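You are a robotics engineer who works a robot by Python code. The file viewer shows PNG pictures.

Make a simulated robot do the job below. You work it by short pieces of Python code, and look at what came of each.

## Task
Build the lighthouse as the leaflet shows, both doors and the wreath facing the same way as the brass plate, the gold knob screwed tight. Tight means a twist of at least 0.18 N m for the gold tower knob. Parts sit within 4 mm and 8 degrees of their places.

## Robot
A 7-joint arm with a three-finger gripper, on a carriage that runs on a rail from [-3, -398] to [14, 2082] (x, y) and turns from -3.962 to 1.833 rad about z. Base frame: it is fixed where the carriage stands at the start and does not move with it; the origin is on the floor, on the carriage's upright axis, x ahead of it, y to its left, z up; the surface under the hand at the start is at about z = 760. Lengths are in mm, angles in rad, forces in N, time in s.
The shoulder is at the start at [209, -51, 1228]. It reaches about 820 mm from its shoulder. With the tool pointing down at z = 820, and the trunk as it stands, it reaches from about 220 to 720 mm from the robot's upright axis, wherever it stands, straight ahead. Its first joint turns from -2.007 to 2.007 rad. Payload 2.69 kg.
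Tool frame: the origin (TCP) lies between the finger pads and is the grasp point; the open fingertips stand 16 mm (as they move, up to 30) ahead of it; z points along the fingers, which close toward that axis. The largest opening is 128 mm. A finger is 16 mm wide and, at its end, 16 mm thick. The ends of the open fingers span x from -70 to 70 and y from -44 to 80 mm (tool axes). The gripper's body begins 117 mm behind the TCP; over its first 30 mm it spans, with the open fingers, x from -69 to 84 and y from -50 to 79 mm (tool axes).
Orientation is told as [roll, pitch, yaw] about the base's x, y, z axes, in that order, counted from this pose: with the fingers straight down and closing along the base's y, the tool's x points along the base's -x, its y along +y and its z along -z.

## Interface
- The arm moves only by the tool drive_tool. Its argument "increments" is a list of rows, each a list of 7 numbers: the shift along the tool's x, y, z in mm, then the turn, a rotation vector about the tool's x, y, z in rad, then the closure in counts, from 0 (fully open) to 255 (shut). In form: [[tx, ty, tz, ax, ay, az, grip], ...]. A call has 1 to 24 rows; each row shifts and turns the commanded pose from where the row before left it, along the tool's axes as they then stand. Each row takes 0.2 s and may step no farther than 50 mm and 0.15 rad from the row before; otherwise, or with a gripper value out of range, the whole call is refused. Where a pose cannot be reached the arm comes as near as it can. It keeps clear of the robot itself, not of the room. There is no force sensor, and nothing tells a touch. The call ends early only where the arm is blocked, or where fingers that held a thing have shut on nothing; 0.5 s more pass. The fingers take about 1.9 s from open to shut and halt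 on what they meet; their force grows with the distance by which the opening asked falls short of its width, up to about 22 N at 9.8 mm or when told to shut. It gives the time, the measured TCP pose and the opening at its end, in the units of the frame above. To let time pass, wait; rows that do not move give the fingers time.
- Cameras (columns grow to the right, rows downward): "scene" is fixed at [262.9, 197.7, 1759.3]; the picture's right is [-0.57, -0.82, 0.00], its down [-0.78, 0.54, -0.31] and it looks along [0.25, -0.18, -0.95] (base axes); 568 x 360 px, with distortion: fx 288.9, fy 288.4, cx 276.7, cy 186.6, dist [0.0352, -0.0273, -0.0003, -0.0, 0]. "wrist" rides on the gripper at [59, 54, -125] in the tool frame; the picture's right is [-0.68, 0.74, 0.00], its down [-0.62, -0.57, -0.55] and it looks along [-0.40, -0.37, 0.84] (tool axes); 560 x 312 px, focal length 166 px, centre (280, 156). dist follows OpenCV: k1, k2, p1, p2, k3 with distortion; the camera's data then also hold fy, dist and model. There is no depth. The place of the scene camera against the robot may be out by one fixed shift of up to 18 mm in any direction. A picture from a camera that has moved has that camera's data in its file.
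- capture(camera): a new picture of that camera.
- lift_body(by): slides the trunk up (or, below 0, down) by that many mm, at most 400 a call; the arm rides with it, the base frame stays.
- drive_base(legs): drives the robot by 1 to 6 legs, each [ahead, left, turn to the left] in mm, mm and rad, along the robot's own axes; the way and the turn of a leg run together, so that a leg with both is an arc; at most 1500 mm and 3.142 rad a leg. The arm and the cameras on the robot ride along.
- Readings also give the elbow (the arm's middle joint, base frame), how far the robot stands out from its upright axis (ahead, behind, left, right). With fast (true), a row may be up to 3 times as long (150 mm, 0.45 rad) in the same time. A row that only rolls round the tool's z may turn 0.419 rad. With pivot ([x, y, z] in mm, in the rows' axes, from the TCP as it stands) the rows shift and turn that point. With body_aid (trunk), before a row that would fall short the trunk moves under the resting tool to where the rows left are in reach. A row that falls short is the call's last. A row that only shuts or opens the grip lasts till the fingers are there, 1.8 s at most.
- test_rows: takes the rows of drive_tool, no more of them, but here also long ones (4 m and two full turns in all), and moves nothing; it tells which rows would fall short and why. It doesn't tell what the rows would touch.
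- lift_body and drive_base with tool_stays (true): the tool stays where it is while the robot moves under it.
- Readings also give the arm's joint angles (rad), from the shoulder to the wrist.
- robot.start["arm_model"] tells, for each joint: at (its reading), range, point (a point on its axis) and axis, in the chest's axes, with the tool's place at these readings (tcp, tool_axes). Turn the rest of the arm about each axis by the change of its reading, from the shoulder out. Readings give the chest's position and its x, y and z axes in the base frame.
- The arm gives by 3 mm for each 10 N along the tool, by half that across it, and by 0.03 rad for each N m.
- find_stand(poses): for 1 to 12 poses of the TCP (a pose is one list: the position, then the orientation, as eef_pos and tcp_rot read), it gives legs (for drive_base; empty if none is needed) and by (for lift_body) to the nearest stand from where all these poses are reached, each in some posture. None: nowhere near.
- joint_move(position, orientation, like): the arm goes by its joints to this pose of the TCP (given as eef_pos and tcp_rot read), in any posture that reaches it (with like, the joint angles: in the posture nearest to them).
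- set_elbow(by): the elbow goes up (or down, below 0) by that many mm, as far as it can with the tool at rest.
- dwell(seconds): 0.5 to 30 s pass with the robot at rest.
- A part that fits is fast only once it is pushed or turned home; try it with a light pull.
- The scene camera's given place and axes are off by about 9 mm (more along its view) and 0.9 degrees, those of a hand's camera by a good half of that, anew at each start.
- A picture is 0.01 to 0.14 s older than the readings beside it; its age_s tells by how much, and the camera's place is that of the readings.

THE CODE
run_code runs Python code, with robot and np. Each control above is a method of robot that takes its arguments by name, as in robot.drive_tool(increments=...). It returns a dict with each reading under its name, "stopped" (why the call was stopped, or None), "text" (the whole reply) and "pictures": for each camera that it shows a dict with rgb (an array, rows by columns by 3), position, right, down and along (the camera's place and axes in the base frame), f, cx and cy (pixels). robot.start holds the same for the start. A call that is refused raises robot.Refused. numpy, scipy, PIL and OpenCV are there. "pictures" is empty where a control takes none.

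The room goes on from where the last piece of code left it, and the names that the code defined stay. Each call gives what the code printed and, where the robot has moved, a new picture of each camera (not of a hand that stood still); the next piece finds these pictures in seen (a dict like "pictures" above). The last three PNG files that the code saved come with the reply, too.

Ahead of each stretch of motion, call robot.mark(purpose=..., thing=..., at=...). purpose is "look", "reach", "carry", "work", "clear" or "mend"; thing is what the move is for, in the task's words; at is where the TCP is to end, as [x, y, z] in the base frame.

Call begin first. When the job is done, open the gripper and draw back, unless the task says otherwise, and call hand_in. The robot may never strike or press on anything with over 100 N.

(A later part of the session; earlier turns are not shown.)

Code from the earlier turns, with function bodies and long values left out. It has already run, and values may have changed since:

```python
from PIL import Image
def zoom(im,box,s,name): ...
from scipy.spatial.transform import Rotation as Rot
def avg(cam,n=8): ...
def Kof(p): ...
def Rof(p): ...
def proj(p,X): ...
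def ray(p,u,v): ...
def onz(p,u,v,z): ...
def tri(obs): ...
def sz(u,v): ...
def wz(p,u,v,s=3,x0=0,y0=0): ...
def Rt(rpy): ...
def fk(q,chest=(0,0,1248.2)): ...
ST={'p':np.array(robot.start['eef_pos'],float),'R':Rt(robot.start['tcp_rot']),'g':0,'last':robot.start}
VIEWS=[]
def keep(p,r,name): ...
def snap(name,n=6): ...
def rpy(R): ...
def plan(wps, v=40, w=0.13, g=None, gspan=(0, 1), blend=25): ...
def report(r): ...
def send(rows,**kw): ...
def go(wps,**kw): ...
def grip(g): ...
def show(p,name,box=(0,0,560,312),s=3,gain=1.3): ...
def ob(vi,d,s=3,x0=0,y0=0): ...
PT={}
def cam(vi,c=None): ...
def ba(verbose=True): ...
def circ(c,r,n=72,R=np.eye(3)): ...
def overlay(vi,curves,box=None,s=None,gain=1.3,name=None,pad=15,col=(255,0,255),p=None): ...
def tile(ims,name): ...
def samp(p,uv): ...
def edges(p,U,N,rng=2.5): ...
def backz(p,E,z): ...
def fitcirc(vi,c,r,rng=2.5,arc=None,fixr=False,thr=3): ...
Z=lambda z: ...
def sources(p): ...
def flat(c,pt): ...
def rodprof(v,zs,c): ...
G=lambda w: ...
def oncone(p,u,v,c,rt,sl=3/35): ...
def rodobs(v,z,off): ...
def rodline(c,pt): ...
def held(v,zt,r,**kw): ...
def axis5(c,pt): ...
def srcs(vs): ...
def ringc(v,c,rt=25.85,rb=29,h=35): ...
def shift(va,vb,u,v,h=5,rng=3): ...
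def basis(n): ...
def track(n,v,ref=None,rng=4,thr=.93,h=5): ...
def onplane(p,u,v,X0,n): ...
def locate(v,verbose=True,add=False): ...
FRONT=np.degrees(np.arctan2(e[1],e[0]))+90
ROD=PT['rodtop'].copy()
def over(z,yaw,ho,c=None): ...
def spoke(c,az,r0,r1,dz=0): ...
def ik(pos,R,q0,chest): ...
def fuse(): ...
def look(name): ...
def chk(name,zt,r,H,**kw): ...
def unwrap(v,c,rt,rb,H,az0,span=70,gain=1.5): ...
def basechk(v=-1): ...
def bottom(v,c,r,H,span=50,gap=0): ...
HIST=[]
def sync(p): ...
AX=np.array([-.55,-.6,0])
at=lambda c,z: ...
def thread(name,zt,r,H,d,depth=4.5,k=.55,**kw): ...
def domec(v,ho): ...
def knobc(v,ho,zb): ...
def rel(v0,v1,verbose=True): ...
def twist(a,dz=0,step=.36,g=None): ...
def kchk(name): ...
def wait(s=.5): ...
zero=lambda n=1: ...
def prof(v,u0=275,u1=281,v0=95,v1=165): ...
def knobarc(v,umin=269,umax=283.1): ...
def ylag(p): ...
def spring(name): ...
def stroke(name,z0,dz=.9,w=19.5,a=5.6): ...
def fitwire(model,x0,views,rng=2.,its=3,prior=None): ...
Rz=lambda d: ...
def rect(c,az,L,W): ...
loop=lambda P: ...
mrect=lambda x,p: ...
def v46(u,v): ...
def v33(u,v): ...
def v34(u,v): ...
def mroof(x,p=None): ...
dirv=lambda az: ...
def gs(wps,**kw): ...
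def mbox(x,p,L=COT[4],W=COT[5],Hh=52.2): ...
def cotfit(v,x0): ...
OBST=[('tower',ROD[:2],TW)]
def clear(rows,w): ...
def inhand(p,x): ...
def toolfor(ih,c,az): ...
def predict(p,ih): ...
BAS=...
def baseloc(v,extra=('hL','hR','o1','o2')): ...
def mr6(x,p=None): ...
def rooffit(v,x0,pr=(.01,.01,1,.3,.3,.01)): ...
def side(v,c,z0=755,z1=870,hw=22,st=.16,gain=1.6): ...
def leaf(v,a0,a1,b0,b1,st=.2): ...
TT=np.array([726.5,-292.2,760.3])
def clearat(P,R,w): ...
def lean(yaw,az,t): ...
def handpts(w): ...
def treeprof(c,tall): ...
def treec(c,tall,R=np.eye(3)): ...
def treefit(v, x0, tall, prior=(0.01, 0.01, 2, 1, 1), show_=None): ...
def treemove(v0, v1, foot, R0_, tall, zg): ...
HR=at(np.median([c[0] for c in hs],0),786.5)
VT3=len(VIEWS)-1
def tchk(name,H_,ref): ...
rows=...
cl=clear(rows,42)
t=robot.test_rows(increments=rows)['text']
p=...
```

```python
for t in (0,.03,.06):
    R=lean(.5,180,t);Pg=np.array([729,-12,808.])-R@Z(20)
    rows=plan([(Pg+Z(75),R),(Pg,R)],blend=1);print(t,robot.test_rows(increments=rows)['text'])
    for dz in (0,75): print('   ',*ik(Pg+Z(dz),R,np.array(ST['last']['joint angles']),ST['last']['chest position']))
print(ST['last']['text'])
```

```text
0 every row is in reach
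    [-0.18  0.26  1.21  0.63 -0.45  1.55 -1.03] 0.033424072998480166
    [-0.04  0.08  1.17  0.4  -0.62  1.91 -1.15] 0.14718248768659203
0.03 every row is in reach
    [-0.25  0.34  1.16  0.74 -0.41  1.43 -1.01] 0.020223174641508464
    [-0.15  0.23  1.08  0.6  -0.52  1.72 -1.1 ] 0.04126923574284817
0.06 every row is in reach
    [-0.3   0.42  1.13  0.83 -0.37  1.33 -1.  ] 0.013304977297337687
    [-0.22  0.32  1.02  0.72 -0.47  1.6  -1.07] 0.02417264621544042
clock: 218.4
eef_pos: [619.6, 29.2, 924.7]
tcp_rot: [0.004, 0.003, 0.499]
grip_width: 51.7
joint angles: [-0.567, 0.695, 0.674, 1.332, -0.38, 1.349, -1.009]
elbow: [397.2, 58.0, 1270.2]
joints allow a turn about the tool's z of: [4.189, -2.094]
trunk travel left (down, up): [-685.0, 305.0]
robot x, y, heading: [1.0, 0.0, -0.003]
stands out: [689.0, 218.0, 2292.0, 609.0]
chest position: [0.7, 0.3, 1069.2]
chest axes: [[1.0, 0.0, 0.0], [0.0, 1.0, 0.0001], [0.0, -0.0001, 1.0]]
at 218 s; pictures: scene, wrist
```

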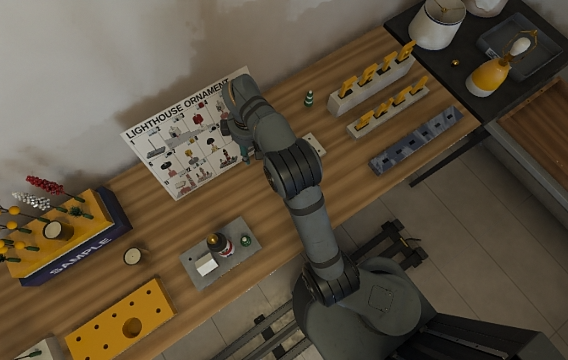

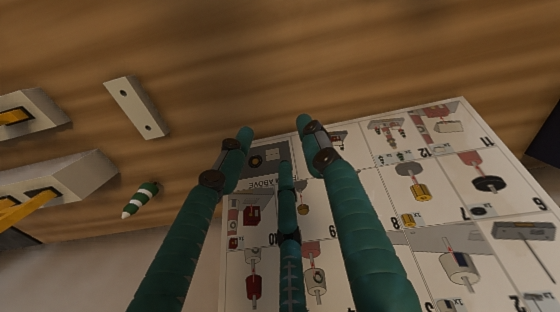

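```python
def drive(dy):
    r=robot.drive_base(legs=[[dy*17/2480,dy,0]]);ST['last']=r;ST['p']=ST['p']+[dy*17/2480,dy,0];report(r);print(r['robot x, y, heading'])
    ST['p']=np.array(r['eef_pos'],float);HIST.clear();assert not r['stopped']
drive(-280);p=look('l1')
YT=.5;RG=Rt([0,0,YT]);GT=at(TT,808.5)-RG@(Z(20)+AX);RL_=lean(YT,180,.05)
rows=plan([(GT+[-2,0,82],RL_),(GT+[0,0,44],lean(YT,180,.02))],v=28,blend=14)
cl=clear(rows,52);t=robot.test_rows(increments=rows)['text'];print(len(rows),cl,t)
if cl['tall'][0]>12 and 'every row' in t:
    send(rows+zero());p=look('l2');overlay(-1,treec(TT,1),gain=1.8,name='a.png',pad=22)
```

```text
t 220.7 pos [617.5, -248.3, 924.6] rot [0.004, 0.001, 0.501] w 51.7 | err [-0.65  1.56 -0.11] [3.1 1.8 0.5] q [-0.569, 0.696, 0.674, 1.335, -0.379, 1.344, -1.011]  
[2.5, -273.7, -0.002]
view 100 l1
loc 100 7 rms px 0.24 tcp [ 617.95 -247.81  923.42] rpy [  4.16   2.02 500.86] sd [0.27 0.24 0.31 1.39 1.51 1.12]
   lag [ 0.18  0.19 -0.46] [1.6 1.6 0.2]
8 {'tower': (459.1, 0), 'tall': (16.6, 7), 'short': (444.1, 0), 'leaflet': (133.0, 7)} every row is in reach
t 222.8 pos [724.2, -291.3, 873.0] rot [-0.006, -0.014, 0.499] w 51.7 | err [-1.53  0.64  0.5 ] [ 1.4  4.8 -1. ] q [-0.169, 0.248, 1.119, 0.641, -0.487, 1.634, -1.072]  
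view 101 l2
loc 101 0 rms px 0.00 tcp [ 724.34 -291.52  872.62] rpy [ -6.62 -13.86 499.77] sd [0.5 0.5 0.5 1.8 1.8 1.8]
   lag [-0.86  0.18  0.31] [ 0.2  2.8 -0.2]
view -1 box (242, 84, 313, 171) s 8 size (568, 696)
at 223 s; pictures: scene, wrist, a.png
```

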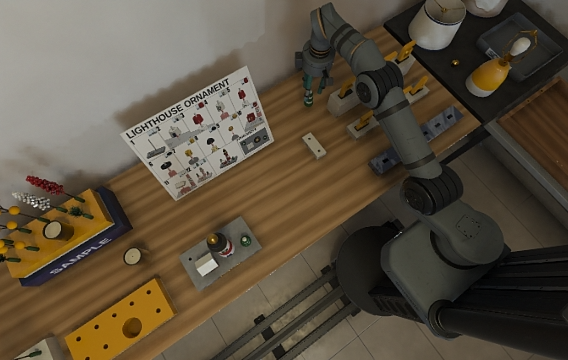

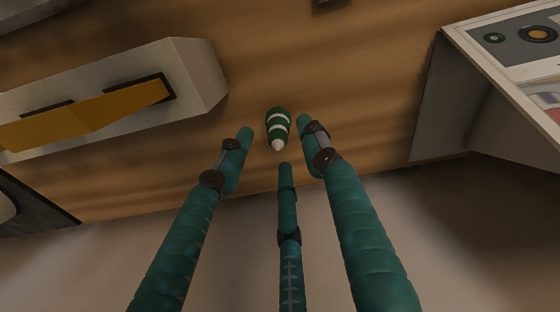

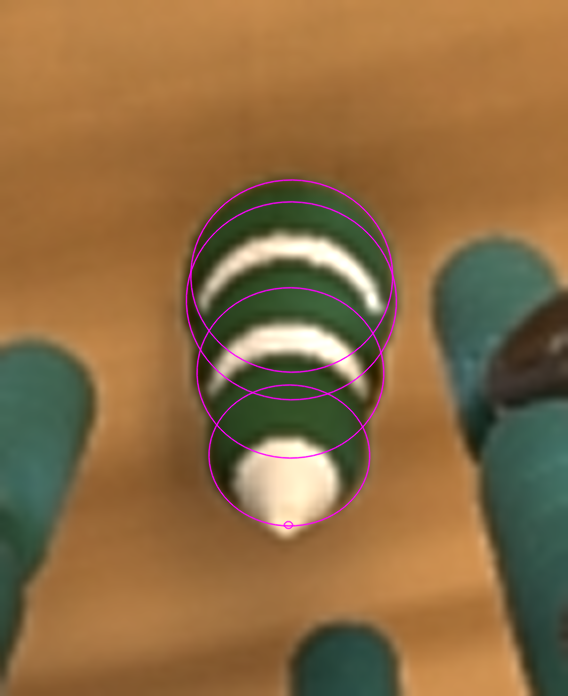

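```python
xt,_=treefit(-1,np.r_[TT,0,0],1,prior=(.01,.01,30,30,30));TT2=(at(xt,760.3)+TT)/2
GT=at(TT2,808.5)-RG@(Z(20)+AX)
gs([(GT,RG)],v=18,g=G(46));p=look('l3');VT=len(VIEWS)-1
xt,cv=treefit(-1,np.r_[TT2,0,0],1,prior=(.01,.01,30,30,30));FT=at(xt,760.3);o=p['tR'].T@(at(xt,808.5)-p['tp'])-AX;print('off axis',o)
ims=[overlay(-1,treec(FT,1),gain=1.8,box=(245,100,315,195),s=7)]
if np.hypot(*o[:2])<2.2:
    grip(G(21.5));p=look('l4');ih=treemove(VT,-1,FT,np.eye(3),1,50);print(ih);ims.append(overlay(-1,[],gain=1.8,box=(245,100,315,195),s=7))
tile(ims,'a.png')
```

```text
tree [ 727.15 -292.79  760.3     0.      0.  ] [0.5, -0.2]
t 224.3 pos [727.3, -291.8, 828.1] rot [-0.002, -0.001, 0.499] w 46.9 | err [ 1.25  0.43 -0.4 ] [-1.3 -1.8 -1. ] q [-0.166, 0.244, 1.215, 0.621, -0.457, 1.552, -1.035]  
view 102 l3
loc 102 0 rms px 0.00 tcp [ 726.84 -292.18  827.67] rpy [ -1.43  -0.99 499.05] sd [0.5 0.5 0.5 1.8 1.8 1.8]
   lag [ 0.64 -0.   -0.54] [-0.8 -1.7 -0.7]
tree [ 727.49 -292.65  760.3     0.      0.  ] [0.7, -0.1]
off axis [ 0.22 -0.09 19.17]
view -1 box (245, 100, 315, 195) s 7 size (490, 665)
t 225.0 pos [727.3, -291.7, 828.1] rot [-0.002, -0.001, 0.499] w 28.5 | err [ 1.1   0.48 -0.11] [-1.3 -2.  -0.8] q [-0.168, 0.244, 1.215, 0.623, -0.457, 1.55, -1.035]  
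view 103 l4
loc 103 0 rms px 0.00 tcp [ 726.86 -292.09  827.63] rpy [ -1.42  -1.02 499.01] sd [0.5 0.5 0.5 1.8 1.8 1.8]
   lag [ 0.43  0.07 -0.37] [-0.6 -1.2 -0.5]
  shift 89 [0.5  2.62] 0.96
  shift 67 [0.12 2.  ] 0.9
  shift 41 [-0.25  1.38] 0.94
  moved [ 1.39 -0.49  0.02 -0.32  1.84] foot [-0.22 -0.77  0.04]
(array([ 0.28, -1.19, 67.33]), array([[-0.88, -0.48, -0.03],
       [-0.48,  0.88, -0.01],
       [ 0.03,  0.  , -1.  ]]))
view -1 box (245, 100, 315, 195) s 7 size (490, 665)
at 225 s; pictures: scene, wrist, a.png
```

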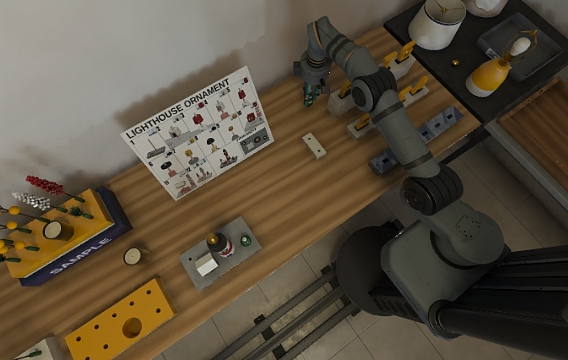

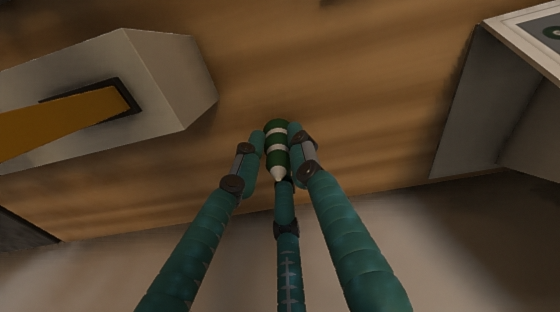

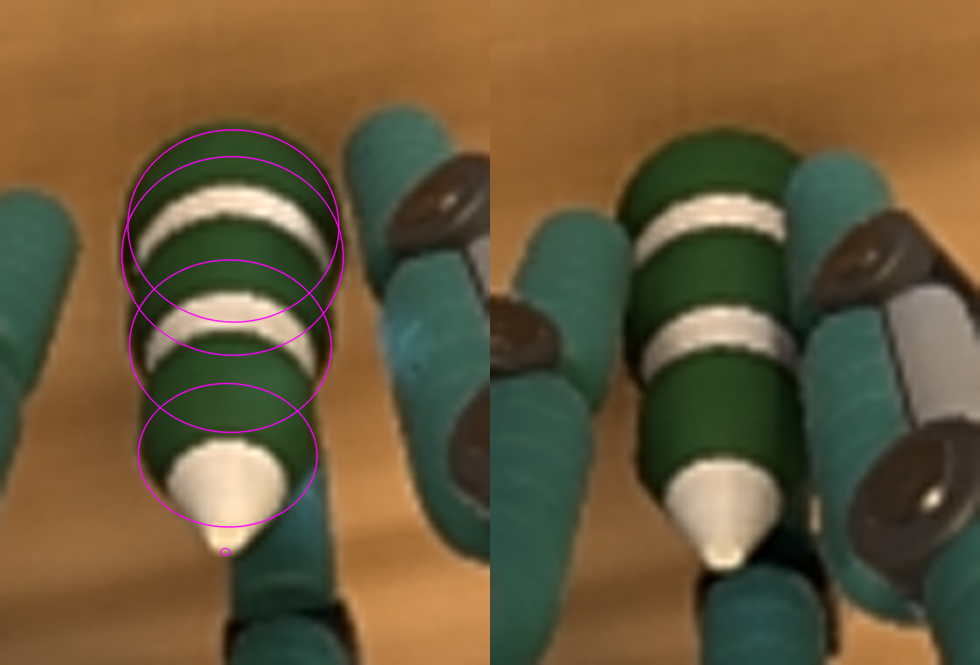

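```python
toC=cam(VT)['position']-FT;toC[2]=0;FT2=FT+toC/np.linalg.norm(toC)*1.0
ih=treemove(VT,-1,FT2,np.eye(3),1,50)
hs=[fitcirc(v,PT['hL'],4.4) for v in (11,18,24,25,31,61,79,80,81)];print([(c[0][:2].round(1),c[1]) for c in hs])
HL=at(np.median([c[0] for c in hs],0),786.5);print(HL)
OBST[1:]=[('short',HR[:2],treeprof(HR-Z(12),0))]+[('roof%d'%i,np.array(c_),np.array([[z,.5] for z in np.arange(787,zt_+.1,1.)])) for i,(c_,zt_) in enumerate([((442.5,368),831),((442.5,358),831),((442.5,348),831),((432,368),839),((417,368),851)])]
robot.mark(purpose='carry',thing='tall tree',at=[468,382,842])
go([(ST['p']+[-3,1,48],lean(YT,180,.02)),((602,-265,915),.6)],v=32,blend=18)
drive(280);p=look('l5');ih=treemove(VT,-1,FT2,np.eye(3),1,50)
```

```text
shift 89 [0.5 2.5] 0.96
  shift 67 [0. 2.] 0.93
  shift 41 [-0.25  1.38] 0.95
  moved [ 1.39 -0.53  0.01 -0.37  1.66] foot [-0.06 -0.86  0.03]
[(array([468.3, 381.3]), np.float64(4.24)), (array([468.9, 380.6]), np.float64(4.26)), (array([468.4, 381.4]), np.float64(4.16)), (array([468.6, 381.4]), np.float64(4.38)), (array([468.6, 381.3]), np.float64(4.17)), (array([468.1, 381.4]), np.float64(3.99)), (array([468.6, 381.4]), np.float64(4.37)), (array([468.6, 381.4]), np.float64(4.31)), (array([468.6, 381.4]), np.float64(4.35))]
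[468.61 381.39 786.5 ]
t 227.1 pos [600.4, -266.9, 914.4] rot [0.002, 0.003, 0.596] w 28.5 | err [-1.6 -1.9 -0.6] [-0.   3.6 -4. ] q [-0.567, 0.742, 0.63, 1.456, -0.346, 1.248, -1.119]  
t 229.4 pos [602.9, 8.8, 915.3] rot [0.001, 0.004, 0.593] w 28.5 | err [-1.02 -6.2   0.3 ] [-1.4  3.9 -7. ] q [-0.565, 0.742, 0.63, 1.454, -0.346, 1.248, -1.119]  
[-0.2, 2.7, -0.007]
view 104 l5
loc 104 7 rms px 0.17 tcp [602.62  10.08 914.54] rpy [  3.77   1.27 593.48] sd [0.27 0.26 0.23 1.07 1.43 1.11]
   lag [-0.11  0.5  -0.3 ] [ 1.4  1.8 -3.8]
  shift 89 [0.62 2.38] 0.96
  shift 67 [0.   1.88] 0.94
  shift 41 [-0.5   1.25] 0.94
  moved [ 1.22 -0.66  0.01 -0.77  1.78] foot [-0.33 -1.33  0.04]
at 229 s; pictures: scene, wrist
```

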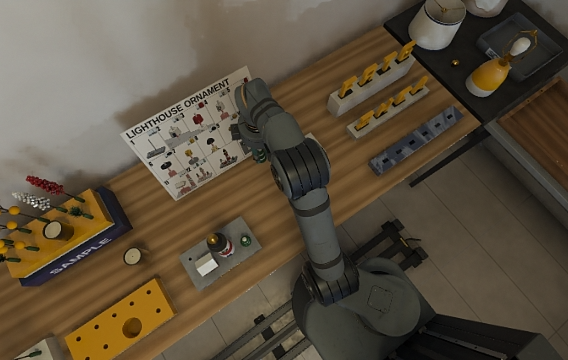

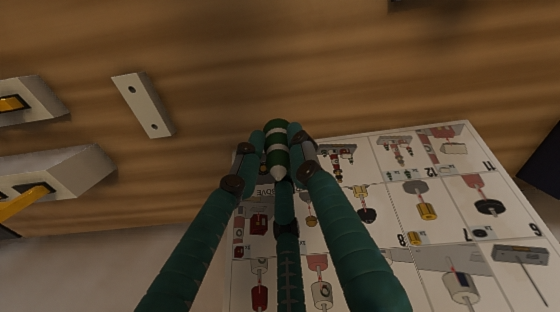

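```python
def upright(yaw,ih):
    R=Rt([0,0,yaw]);a=R@ih[1][:,2];return Rot.from_rotvec(np.cross(a,[0,0,1])).as_matrix()@R
RPT=upright(.95,ih);Ph=HL+Z(6)-RPT@ih[0];print(Ph,rpy(RPT))
rows=plan([((606,300,908),.6),((545,395,900),.8),(Ph+[4,3,24],RPT),(Ph+[.3,.3,3],RPT)],v=34,blend=18)
cl=clear(rows+[[*map(float,RPT.T@Z(-22)),0,0,0,0]],42);t=robot.test_rows(increments=rows)['text'];print(len(rows),cl,t)
if min(c[0] for c in cl.values())>7 and 'every row' in t:
    d=RPT.T@np.array([-.3,-.3,-3.]);send(rows+[[*map(float,d),0,0,0,ST['g']]]+zero());snap('l6');fuse();locate(-1);p=baseloc(-1,('o1','o2','o3','o4'));sync(p)
    ih2=treemove(VT,-1,FT2,np.eye(3),1,50);f=p['tp']+p['tR']@ih2[0];print('foot-hole',f-HL,'axis',p['tR']@ih2[1][:,2])
    overlay(-1,treec(f,1,p['tR']@ih2[1])+loop(rect(at(BAS,786.5),*BAS[2:]))+[circ(HL,4.4)],gain=1.4,name='a.png',box=(180,40,350,195),s=7)
```

```text
[467.04 381.31 859.83] [-0.   -0.03  0.95]
17 {'tower': (38.3, 17), 'short': (129.3, 17), 'roof0': (18.4, 17), 'roof1': (14.5, 17), 'roof2': (13.9, 17), 'roof3': (23.2, 17), 'roof4': (26.3, 17), 'leaflet': (86.1, 8)} every row is in reach
t 233.5 pos [467.8, 383.6, 861.1] rot [-0.001, -0.029, 0.944] w 28.5 | err [0.76 2.29 1.27] [-2.6  6.1 -6. ] q [-1.101, 0.476, 0.681, 1.62, -0.241, 0.948, -0.583]  
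view 105 l6
loc 105 3 rms px 0.17 tcp [467.21 383.71 860.88] rpy [ -0.47 -30.8  945.12] sd [0.27 0.37 0.38 1.54 1.7  1.47]
baseloc [9, 36, 58, 45] ['o1', 'o2', 'o3', 'o4'] [467.26 384.32 860.43] [ -0.09 -30.88 946.51]
   lag [-0.05  1.53  0.3 ] [-0.9  3.4 -1.4]
  shift 89 [1.   1.88] 0.96
  shift 67 [0.12 1.75] 0.95
  shift 41 [-0.38  1.25] 0.96
  moved [ 1.29 -0.55 -0.   -1.16  1.17] foot [ 0.27 -1.57  0.02]
foot-hole [0.49 3.01 6.58] axis [-0.01  0.    1.  ]
view -1 box (180, 40, 350, 195) s 7 size (1190, 1085)
at 234 s; pictures: scene, wrist, a.png
```

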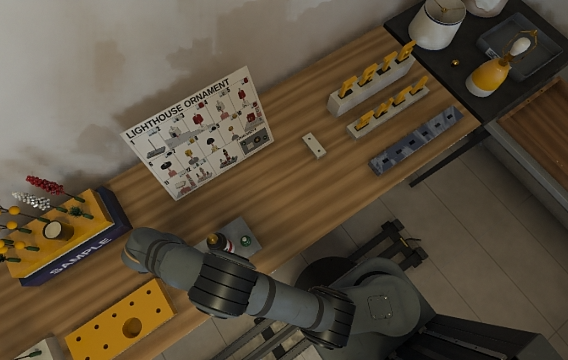

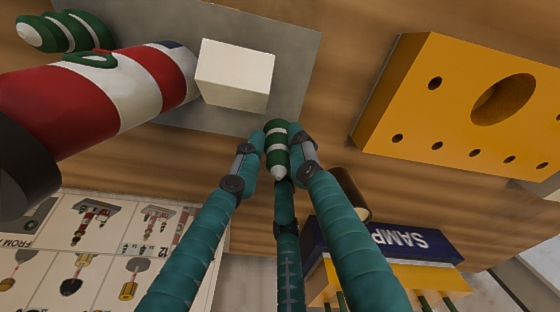

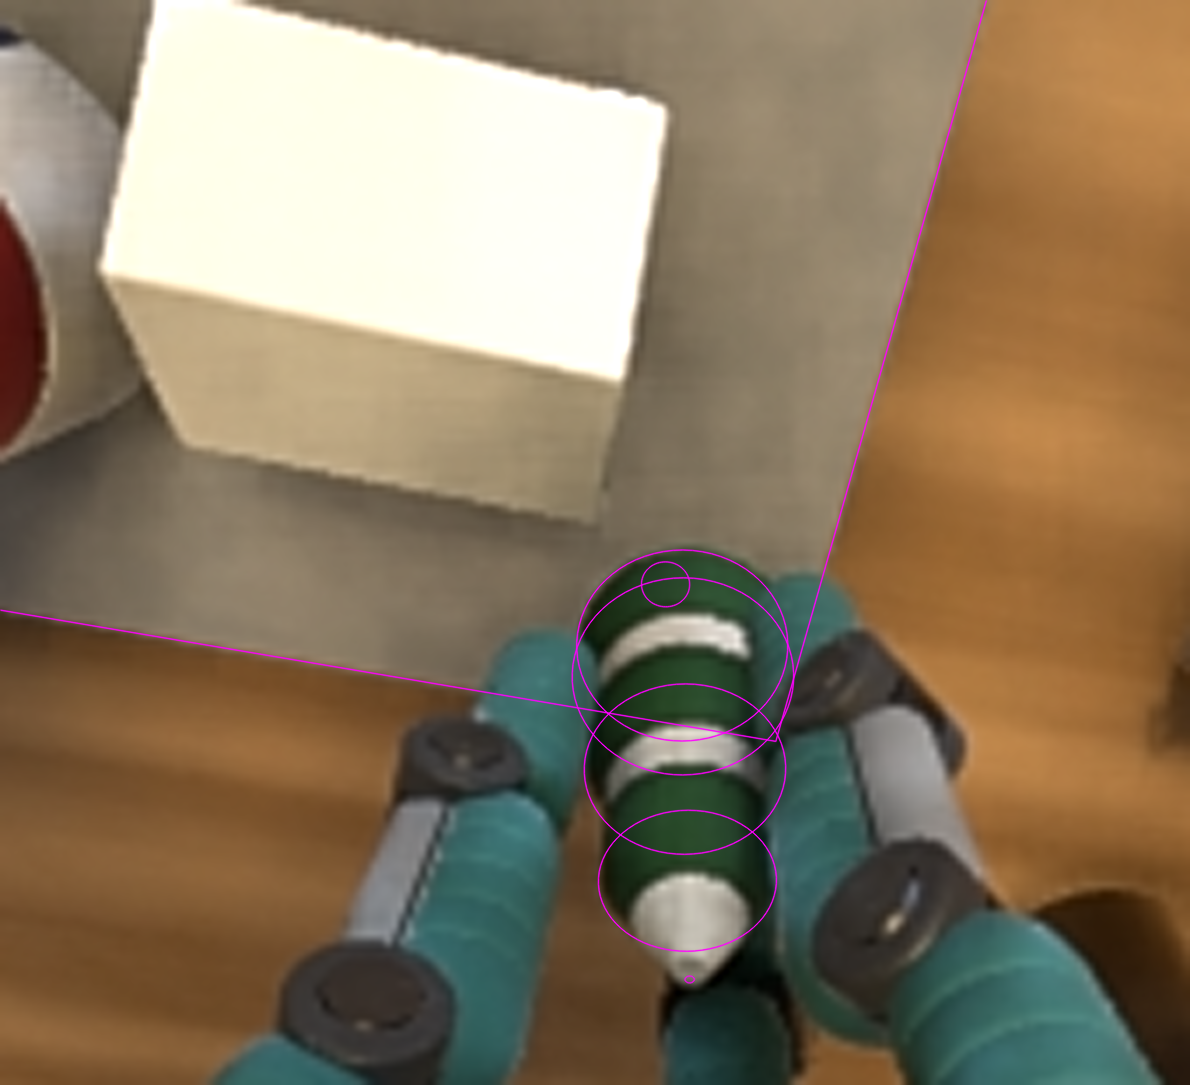

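```python
VT3=len(VIEWS)-1;ihm=((ih[0]+ih2[0])/2,ih[1]);TU=[(278,170),(277,146),(277,130)]
def tchk(name,H_,ref):
    snap(name);locate(-1,False);p=baseloc(-1,('o1','o2','o3','o4'));f=p['tp']+p['tR']@ihm[0];print('foot-hole',f-H_,'lag',p['tp']-ST['p'],[shift(ref,-1,*u,5)[0] for u in TU]);return p,f-H_
gs([(ST['p']+[-.2,-2.3,-4],None)],v=4);p,d=tchk('l7',HL,VT3)
```

```text
t 234.8 pos [468.5, 380.1, 858.1] rot [-0.001, -0.029, 0.944] w 28.5 | err [ 1.39 -0.39  1.97] [-3.   3.8 -3.9] q [-1.1, 0.482, 0.684, 1.63, -0.236, 0.93, -0.585]  
view 106 l7
baseloc [9, 35, 60, 45] ['o1', 'o2', 'o3', 'o4'] [467.79 381.19 856.49] [  0.25 -30.51 946.36]
foot-hole [ 0.65 -0.15  2.64] lag [0.68 0.7  0.36] [array([ 0.03, -0.  ]), array([-0.03, -0.  ]), array([0.01, 0.01])]
at 235 s; pictures: scene, wrist
```

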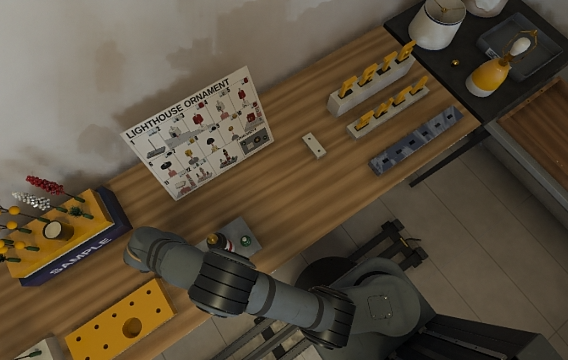

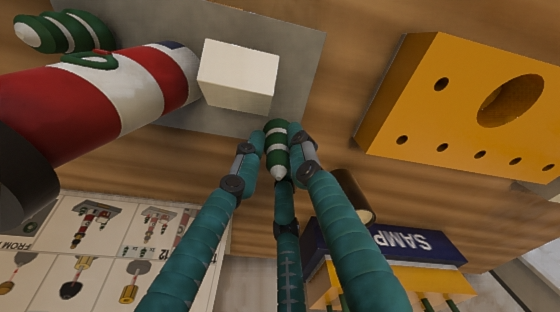

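```python
gs([(ST['p']+[-.4,.2,-.8],None),(ST['p']+[-.4,.3,-6],None)],v=3,blend=.5);p,d=tchk('l8',HL,VT3)
```

```text
t 235.9 pos [468.1, 380.9, 849.3] rot [-0.001, -0.027, 0.944] w 28.5 | err [ 1.39  0.11 -0.83] [-4.6  5.  -3.9] q [-1.101, 0.482, 0.702, 1.63, -0.23, 0.913, -0.578]  
view 107 l8
baseloc [6, 32, 60, 45] ['o1', 'o2', 'o3', 'o4'] [468.21 381.37 849.67] [  0.61 -30.16 946.96]
foot-hole [ 1.04  0.03 -4.18] lag [ 1.5   0.58 -0.46] [array([-0.04, -0.01]), array([0.06, 0.  ]), array([-0.  ,  0.01])]
at 236 s; pictures: scene, wrist
```

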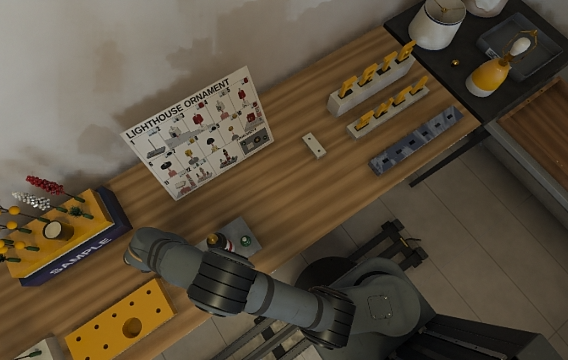

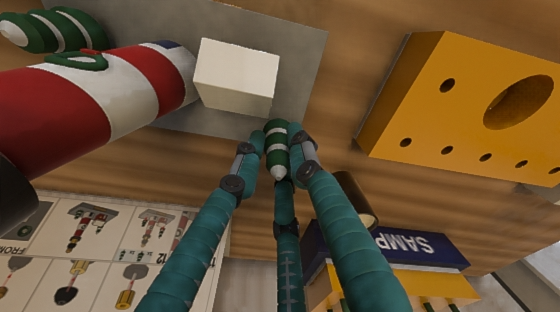

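```python
robot.mark(purpose='work',thing='tall tree',at=[468,381,842])
gs([(ST['p']+[0,0,-11.5],None)],v=4);p,d=tchk('l9',HL,VT3)
```

```text
t 237.2 pos [468.5, 380.5, 842.5] rot [-0.003, -0.032, 0.944] w 28.5 | err [ 1.79 -0.29  3.87] [-1.7  0.4 -4. ] q [-1.103, 0.485, 0.719, 1.639, -0.22, 0.88, -0.571]  
view 108 l9
baseloc [15, 30, 60, 41] ['o1', 'o2', 'o3', 'o4'] [468.08 381.29 841.95] [ -1.13 -32.49 946.59]
foot-hole [  1.09   0.01 -11.89] lag [1.37 0.5  3.32] [array([-0.22,  0.2 ]), array([0.16, 0.1 ]), array([0.07, 0.04])]
at 237 s; pictures: scene, wrist
```

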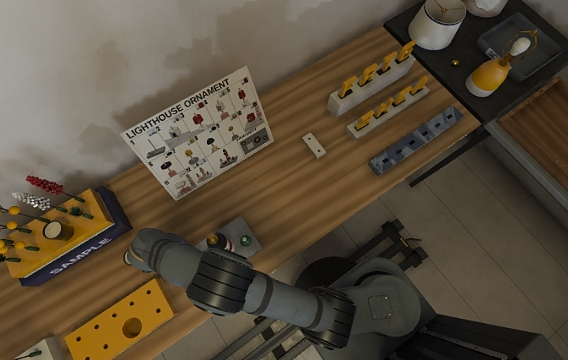

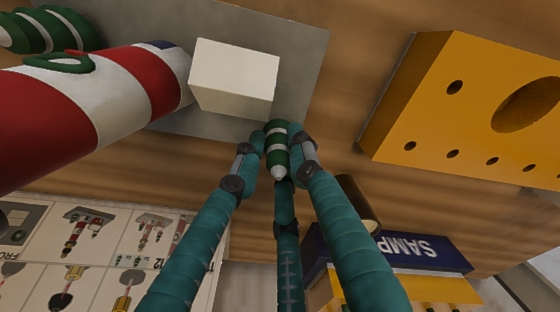

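```python
robot.mark(purpose='clear',thing='tall tree',at=[325,390,990])
rows=plan([(ST['p']+[.6,0,3.4],None)],g=G(46));send(rows+[[0,0,0,0,0,0,G(46)]]);snap('l10');locate(-1,False);p=baseloc(-1,('o1','o2','o3','o4'));sync(p)
OBST.append(('tall',HL[:2],treeprof(HL-Z(12),1)))
rows=plan([(ST['p']+[0,1,100],None),((325,390,990),.3)],v=32,blend=16,g=0,gspan=(.4,1))
cl=clear(rows[:6],50);cl2=clear(rows,128);t=robot.test_rows(increments=rows)['text'];print(len(rows),cl,cl2['tower'],t)
if min(c[0] for c in cl.values())>5 and cl2['tower'][0]>5 and 'every row' in t:
    send(rows+[[0,0,0,0,0,0,0]]);snap('end');locate(-1);p=baseloc(-1,('o1','o2'));show(p,'a.png')
```

```text
t 237.9 pos [467.4, 380.9, 842.2] rot [-0.003, -0.032, 0.944] w 47.0 | err [0.09 0.11 0.17] [-1.7  0.4 -4. ] q [-1.103, 0.487, 0.716, 1.644, -0.218, 0.874, -0.571]  
view 109 l10
baseloc [9, 30, 49, 44] ['o1', 'o2', 'o3', 'o4'] [467.96 381.26 840.87] [ -2.23 -32.85 946.63]
   lag [ 0.33  0.05 -0.86] [-0.4 -0.2 -0.3]
10 {'tower': (35.4, 2), 'short': (126.6, 0), 'roof0': (20.7, 0), 'roof1': (15.5, 0), 'roof2': (13.6, 0), 'roof3': (25.9, 0), 'roof4': (27.2, 0), 'tall': (10.5, 0), 'leaflet': (186.3, 0)} (-0.4, 4) every row is in reach
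at 238 s; pictures: scene, wrist
```

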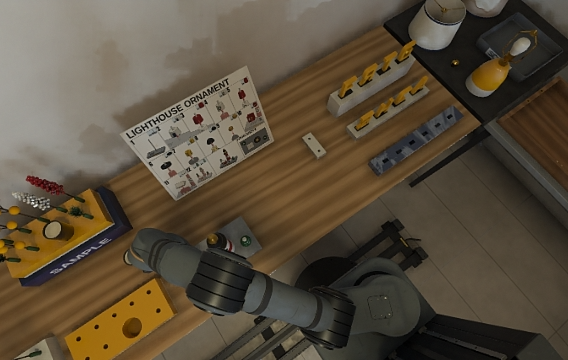

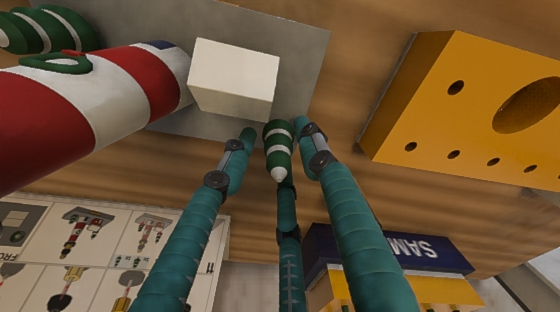

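```python
rows=plan([(ST['p']+[0,1,85],None),((330,415,990),.3)],v=32,blend=14,g=0,gspan=(.6,1))
ws=[128*(1-r[6]/255) for r in rows];s=dict(ST);out=[]
for r_,w_ in zip(rows,ws):
    c_=clear([r_],w_);out.append((round(w_),c_['tower'][0],c_['tall'][0]));ST['p']=ST['p']+ST['R']@np.array(r_[:3]);ST['R']=ST['R']@Rot.from_rotvec(r_[3:6]).as_matrix()
ST.update(s);print(out)
if min(o[1] for o in out)>15 and min(o[2] for o in out)>6:
    send(rows+[[0,0,0,0,0,0,0]]);snap('end');locate(-1);p=baseloc(-1,('o1','o2'));show(p,'a.png')
```

```text
[(46, 38.2, 8.6), (46, 37.5, 9.8), (46, 37.2, 12.8), (46, 36.9, 26.2), (46, 40.0, 36.3), (50, 48.4, 47.1), (74, 60.3, 61.7), (99, 83.9, 76.4), (118, 99.5, 91.3), (128, 100.0, 103.8)]
t 240.2 pos [331.7, 415.8, 992.3] rot [0.0, 0.003, 0.295] w 128.1 | err [1.7 0.8 2.3] [-0.9  2.9 -5. ] q [-1.351, 0.51, 0.325, 1.641, -0.396, 1.396, 0.14]  
view 110 end
loc 110 11 rms px 0.25 tcp [331.23 416.58 992.11] rpy [  0.99  -0.18 297.58] sd [0.24 0.39 0.34 0.72 1.14 0.63]
baseloc [48, 74, 80, 59] ['o2'] [331.75 416.81 991.64] [  0.34   0.87 298.75]
at 240 s; pictures: scene, wrist, a.png
```

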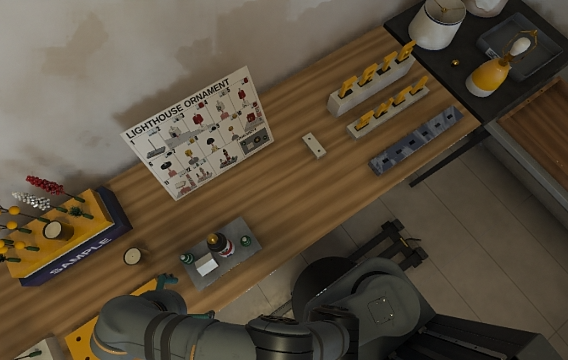

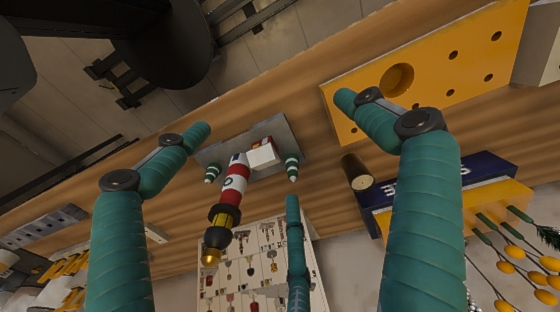

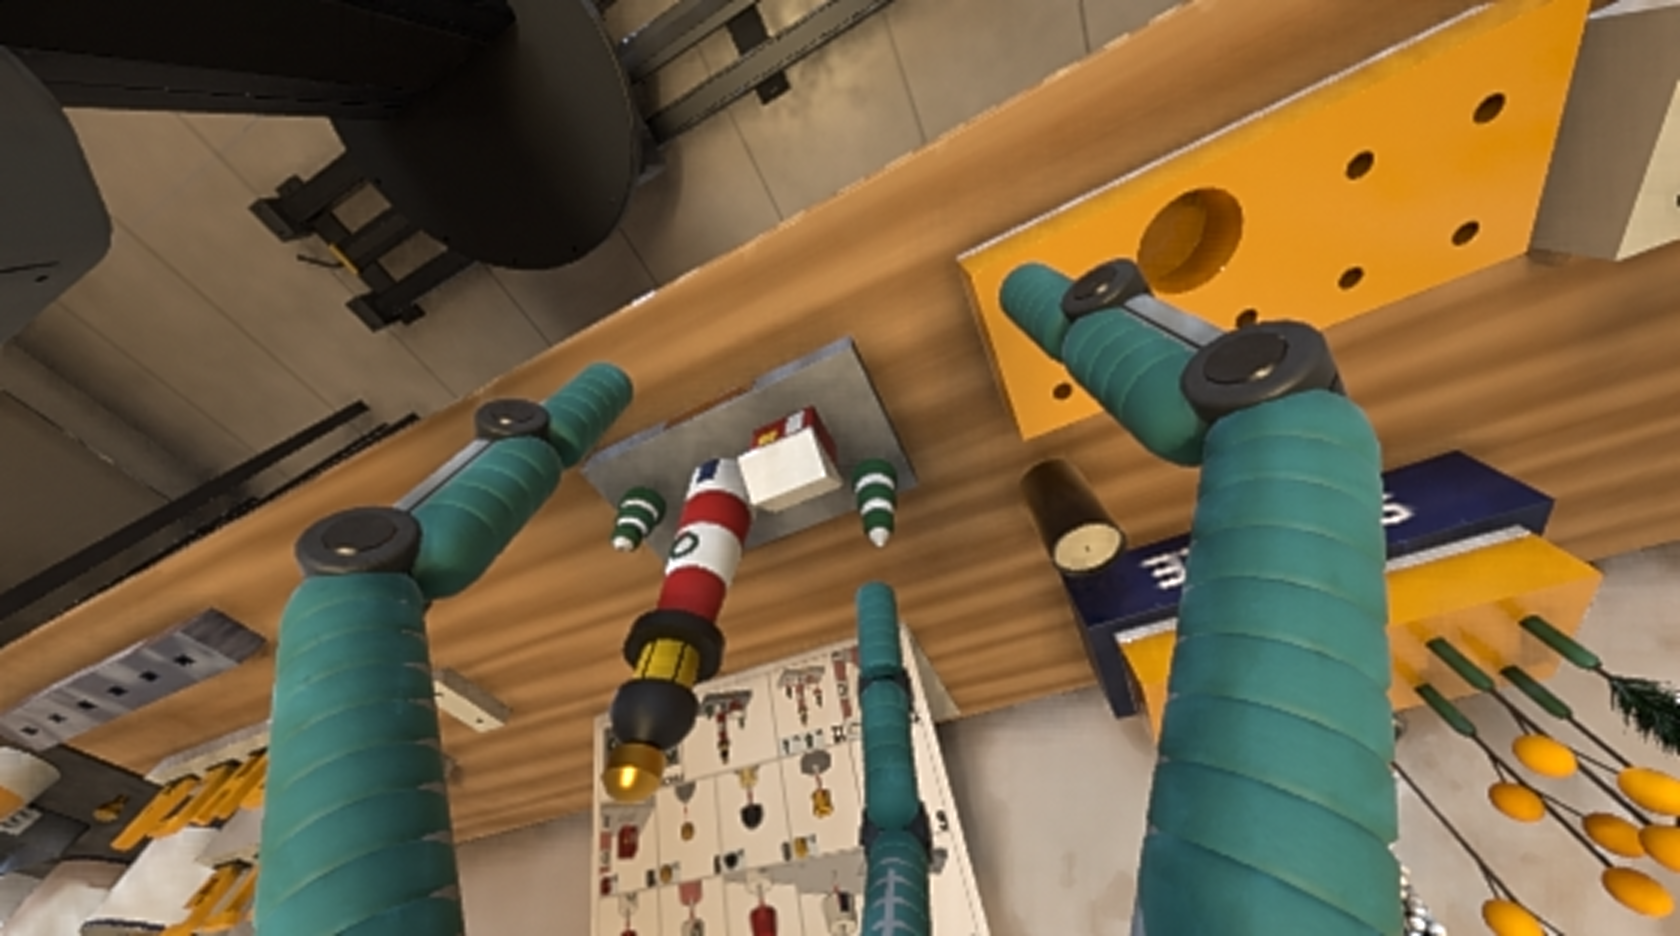

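```python
xr=fitwire(mr6,np.r_[417,340.3,830.3,0,0,89.5],[110,109,105,90],rng=2.5,prior=np.ones(6)*.01)
cv=treec(HL-Z(12),1)[::4]+treec(HR-Z(12),0)[::4]+mr6(xr)+loop(rect(at(BAS,786.5),*BAS[2:]))
a=overlay(-1,cv,gain=1.3,box=(188,105,312,195),s=9);Image.fromarray(a[::-1,::-1]).save('a.png')
tile([side(110,ROD,925,1030,32,.12,1.5),side(110,HR,775,880,22,.12,1.4),side(110,HL,775,880,22,.12,1.4),side(109,HR,775,880,22,.12,1.6)],'b.png')
tile([unwrap(110,np.array([432.5,267.9,822.5]),26,29.2,36,FRONT,50,1.2),unwrap(110,np.array([432.3,268,894.5]),20,23,36,FRONT,50,1.2),unwrap(76,np.array([432.5,267.9,822.5]),26,29.2,36,FRONT,50,1.2),unwrap(76,np.array([432.3,268,894.5]),20,23,36,FRONT,50,1.2)],'c.png')
```

```text
fit [416.91 340.12 831.79   1.12  -0.34  89.52] med px 0.10 1160
view -1 box (188, 105, 312, 195) s 9 size (1116, 810)
Traceback (most recent call last):
  File "code109", line 5, in <module>
    tile([side(110,ROD,925,1030,32,.12,1.5),side(110,HR,775,880,22,.12,1.4),side(110,HL,775,880,22,.12,1.4),side(109,HR,775,880,22,.12,1.6)],'b.png')
          ~~~~^^^^^^^^^^^^^^^^^^^^^^^^^^^^^
  File "code88", line 8, in side
    for z in range(760,int(z1),10): im[int((z1-z)/st),:(30 if z%50==0 else 12)]=(255,0,255)
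                                    ~~^^^^^^^^^^^^^^^^^^^^^^^^^^^^^^^^^^^^^^^^^
IndexError: index 2250 is out of bounds for axis 0 with size 875
at 240 s; pictures: a.png
```

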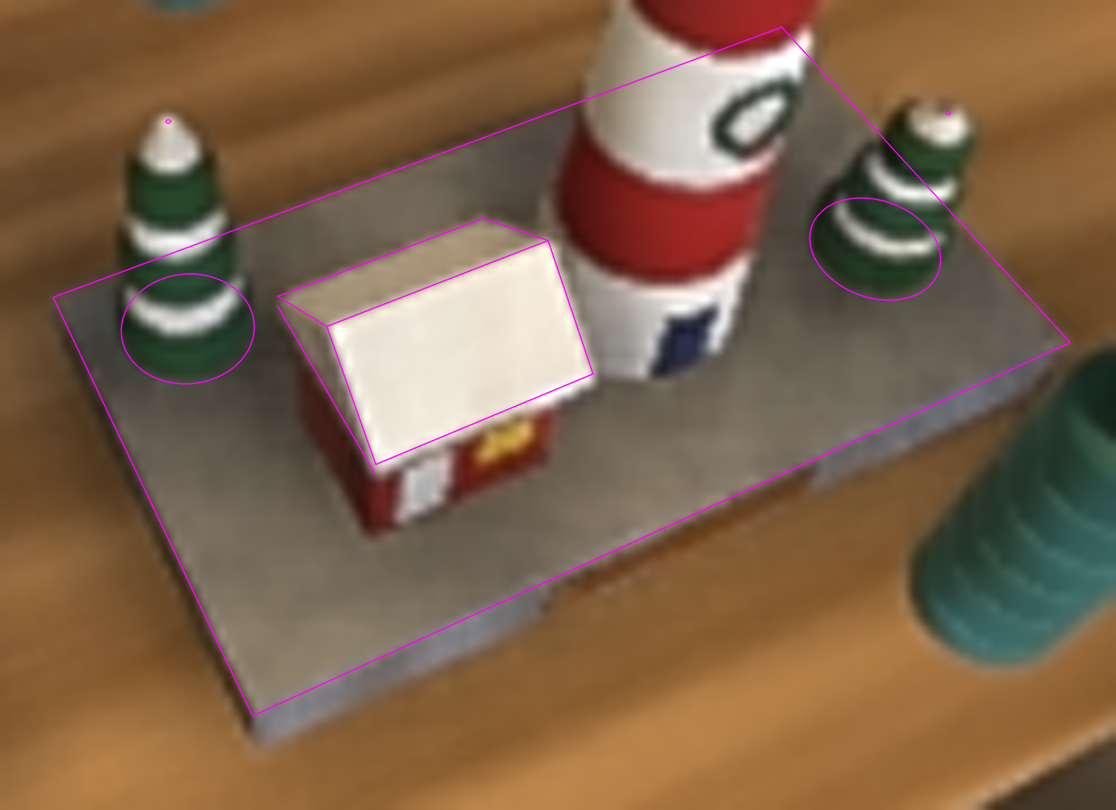

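```python
tile([side(110,ROD,755,1030,32,.12,1.5)[:875],side(110,HR,755,880,22,.12,1.4)[:875],side(110,HL,755,880,22,.12,1.4)[:875],side(105,HR,755,880,22,.12,1.6)[:875]],'b.png')
tile([unwrap(110,np.array([432.5,267.9,822.5]),26,29.2,36,FRONT,50,1.2),unwrap(110,np.array([432.3,268,894.5]),20,23,36,FRONT,50,1.2),unwrap(76,np.array([432.5,267.9,822.5]),26,29.2,36,FRONT,50,1.2),unwrap(76,np.array([432.3,268,894.5]),20,23,36,FRONT,50,1.2)],'c.png')
```

```text
110 elev 51 [0.73 0.68]
110 elev 47 [0.85 0.52]
110 elev 55 [0.33 0.94]
105 elev 48 [0.99 0.17]
at 240 s; pictures: b.png, c.png
```

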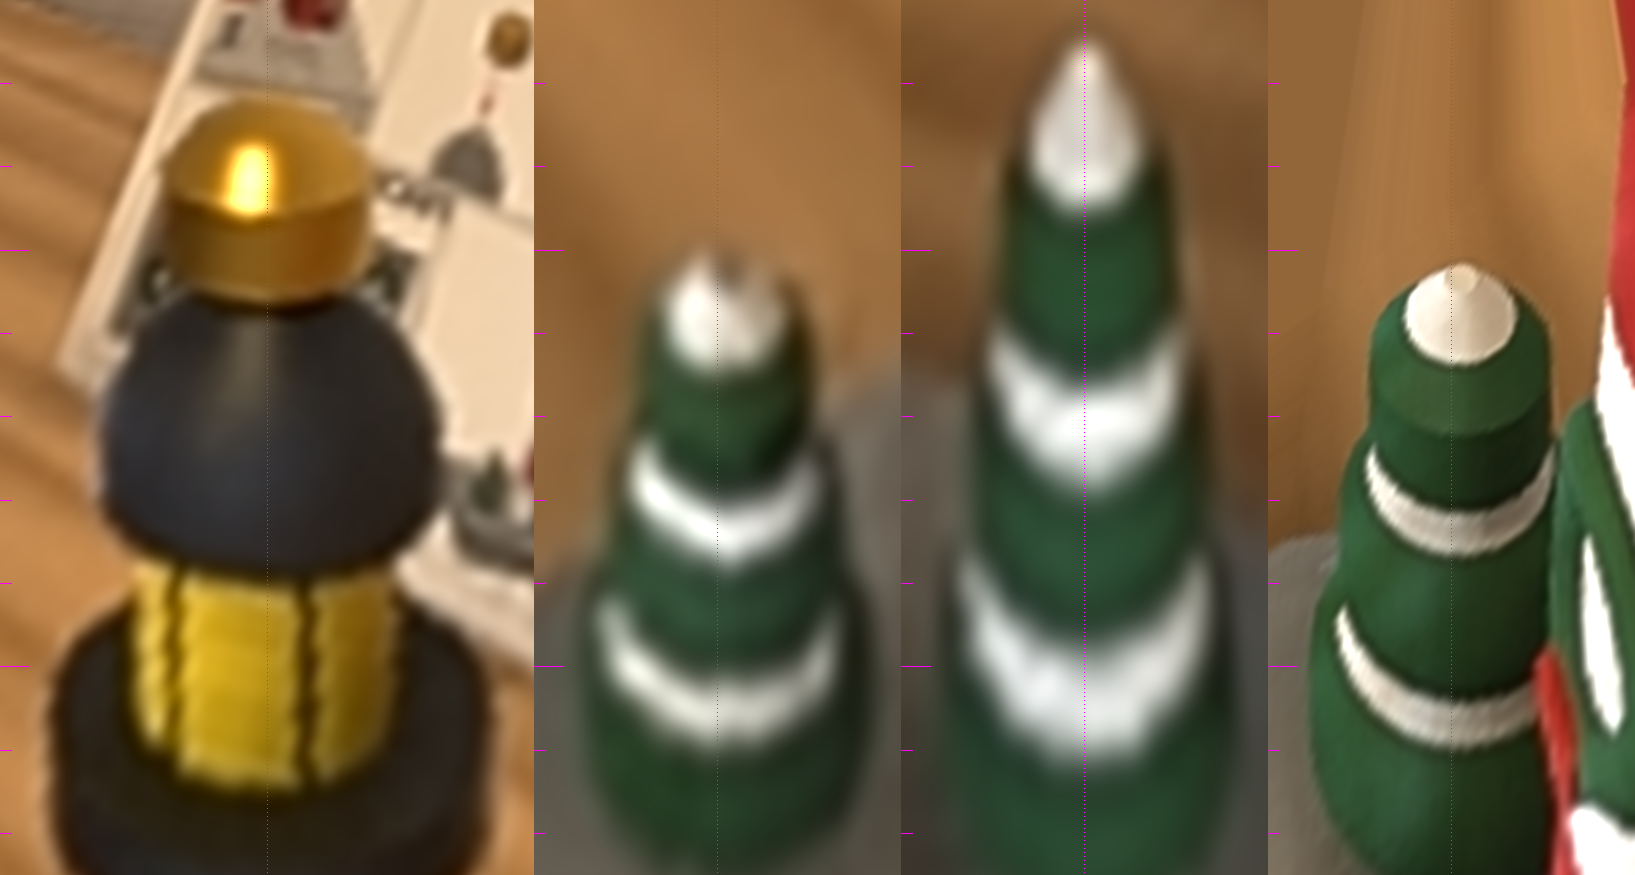

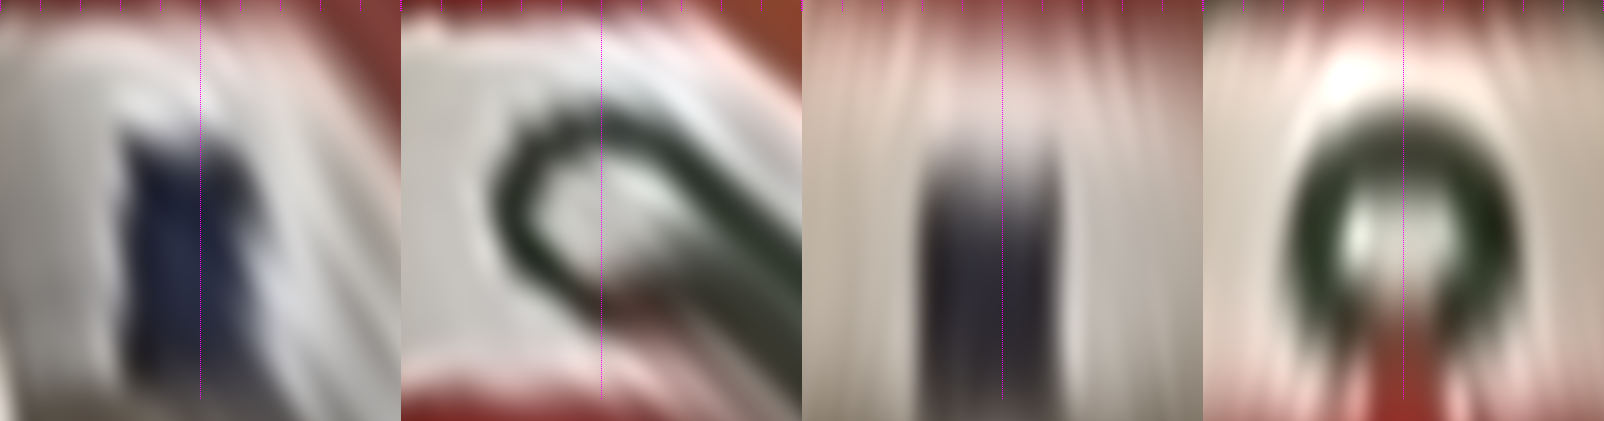

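Request:
hand_in()

```text
Handed in.
```

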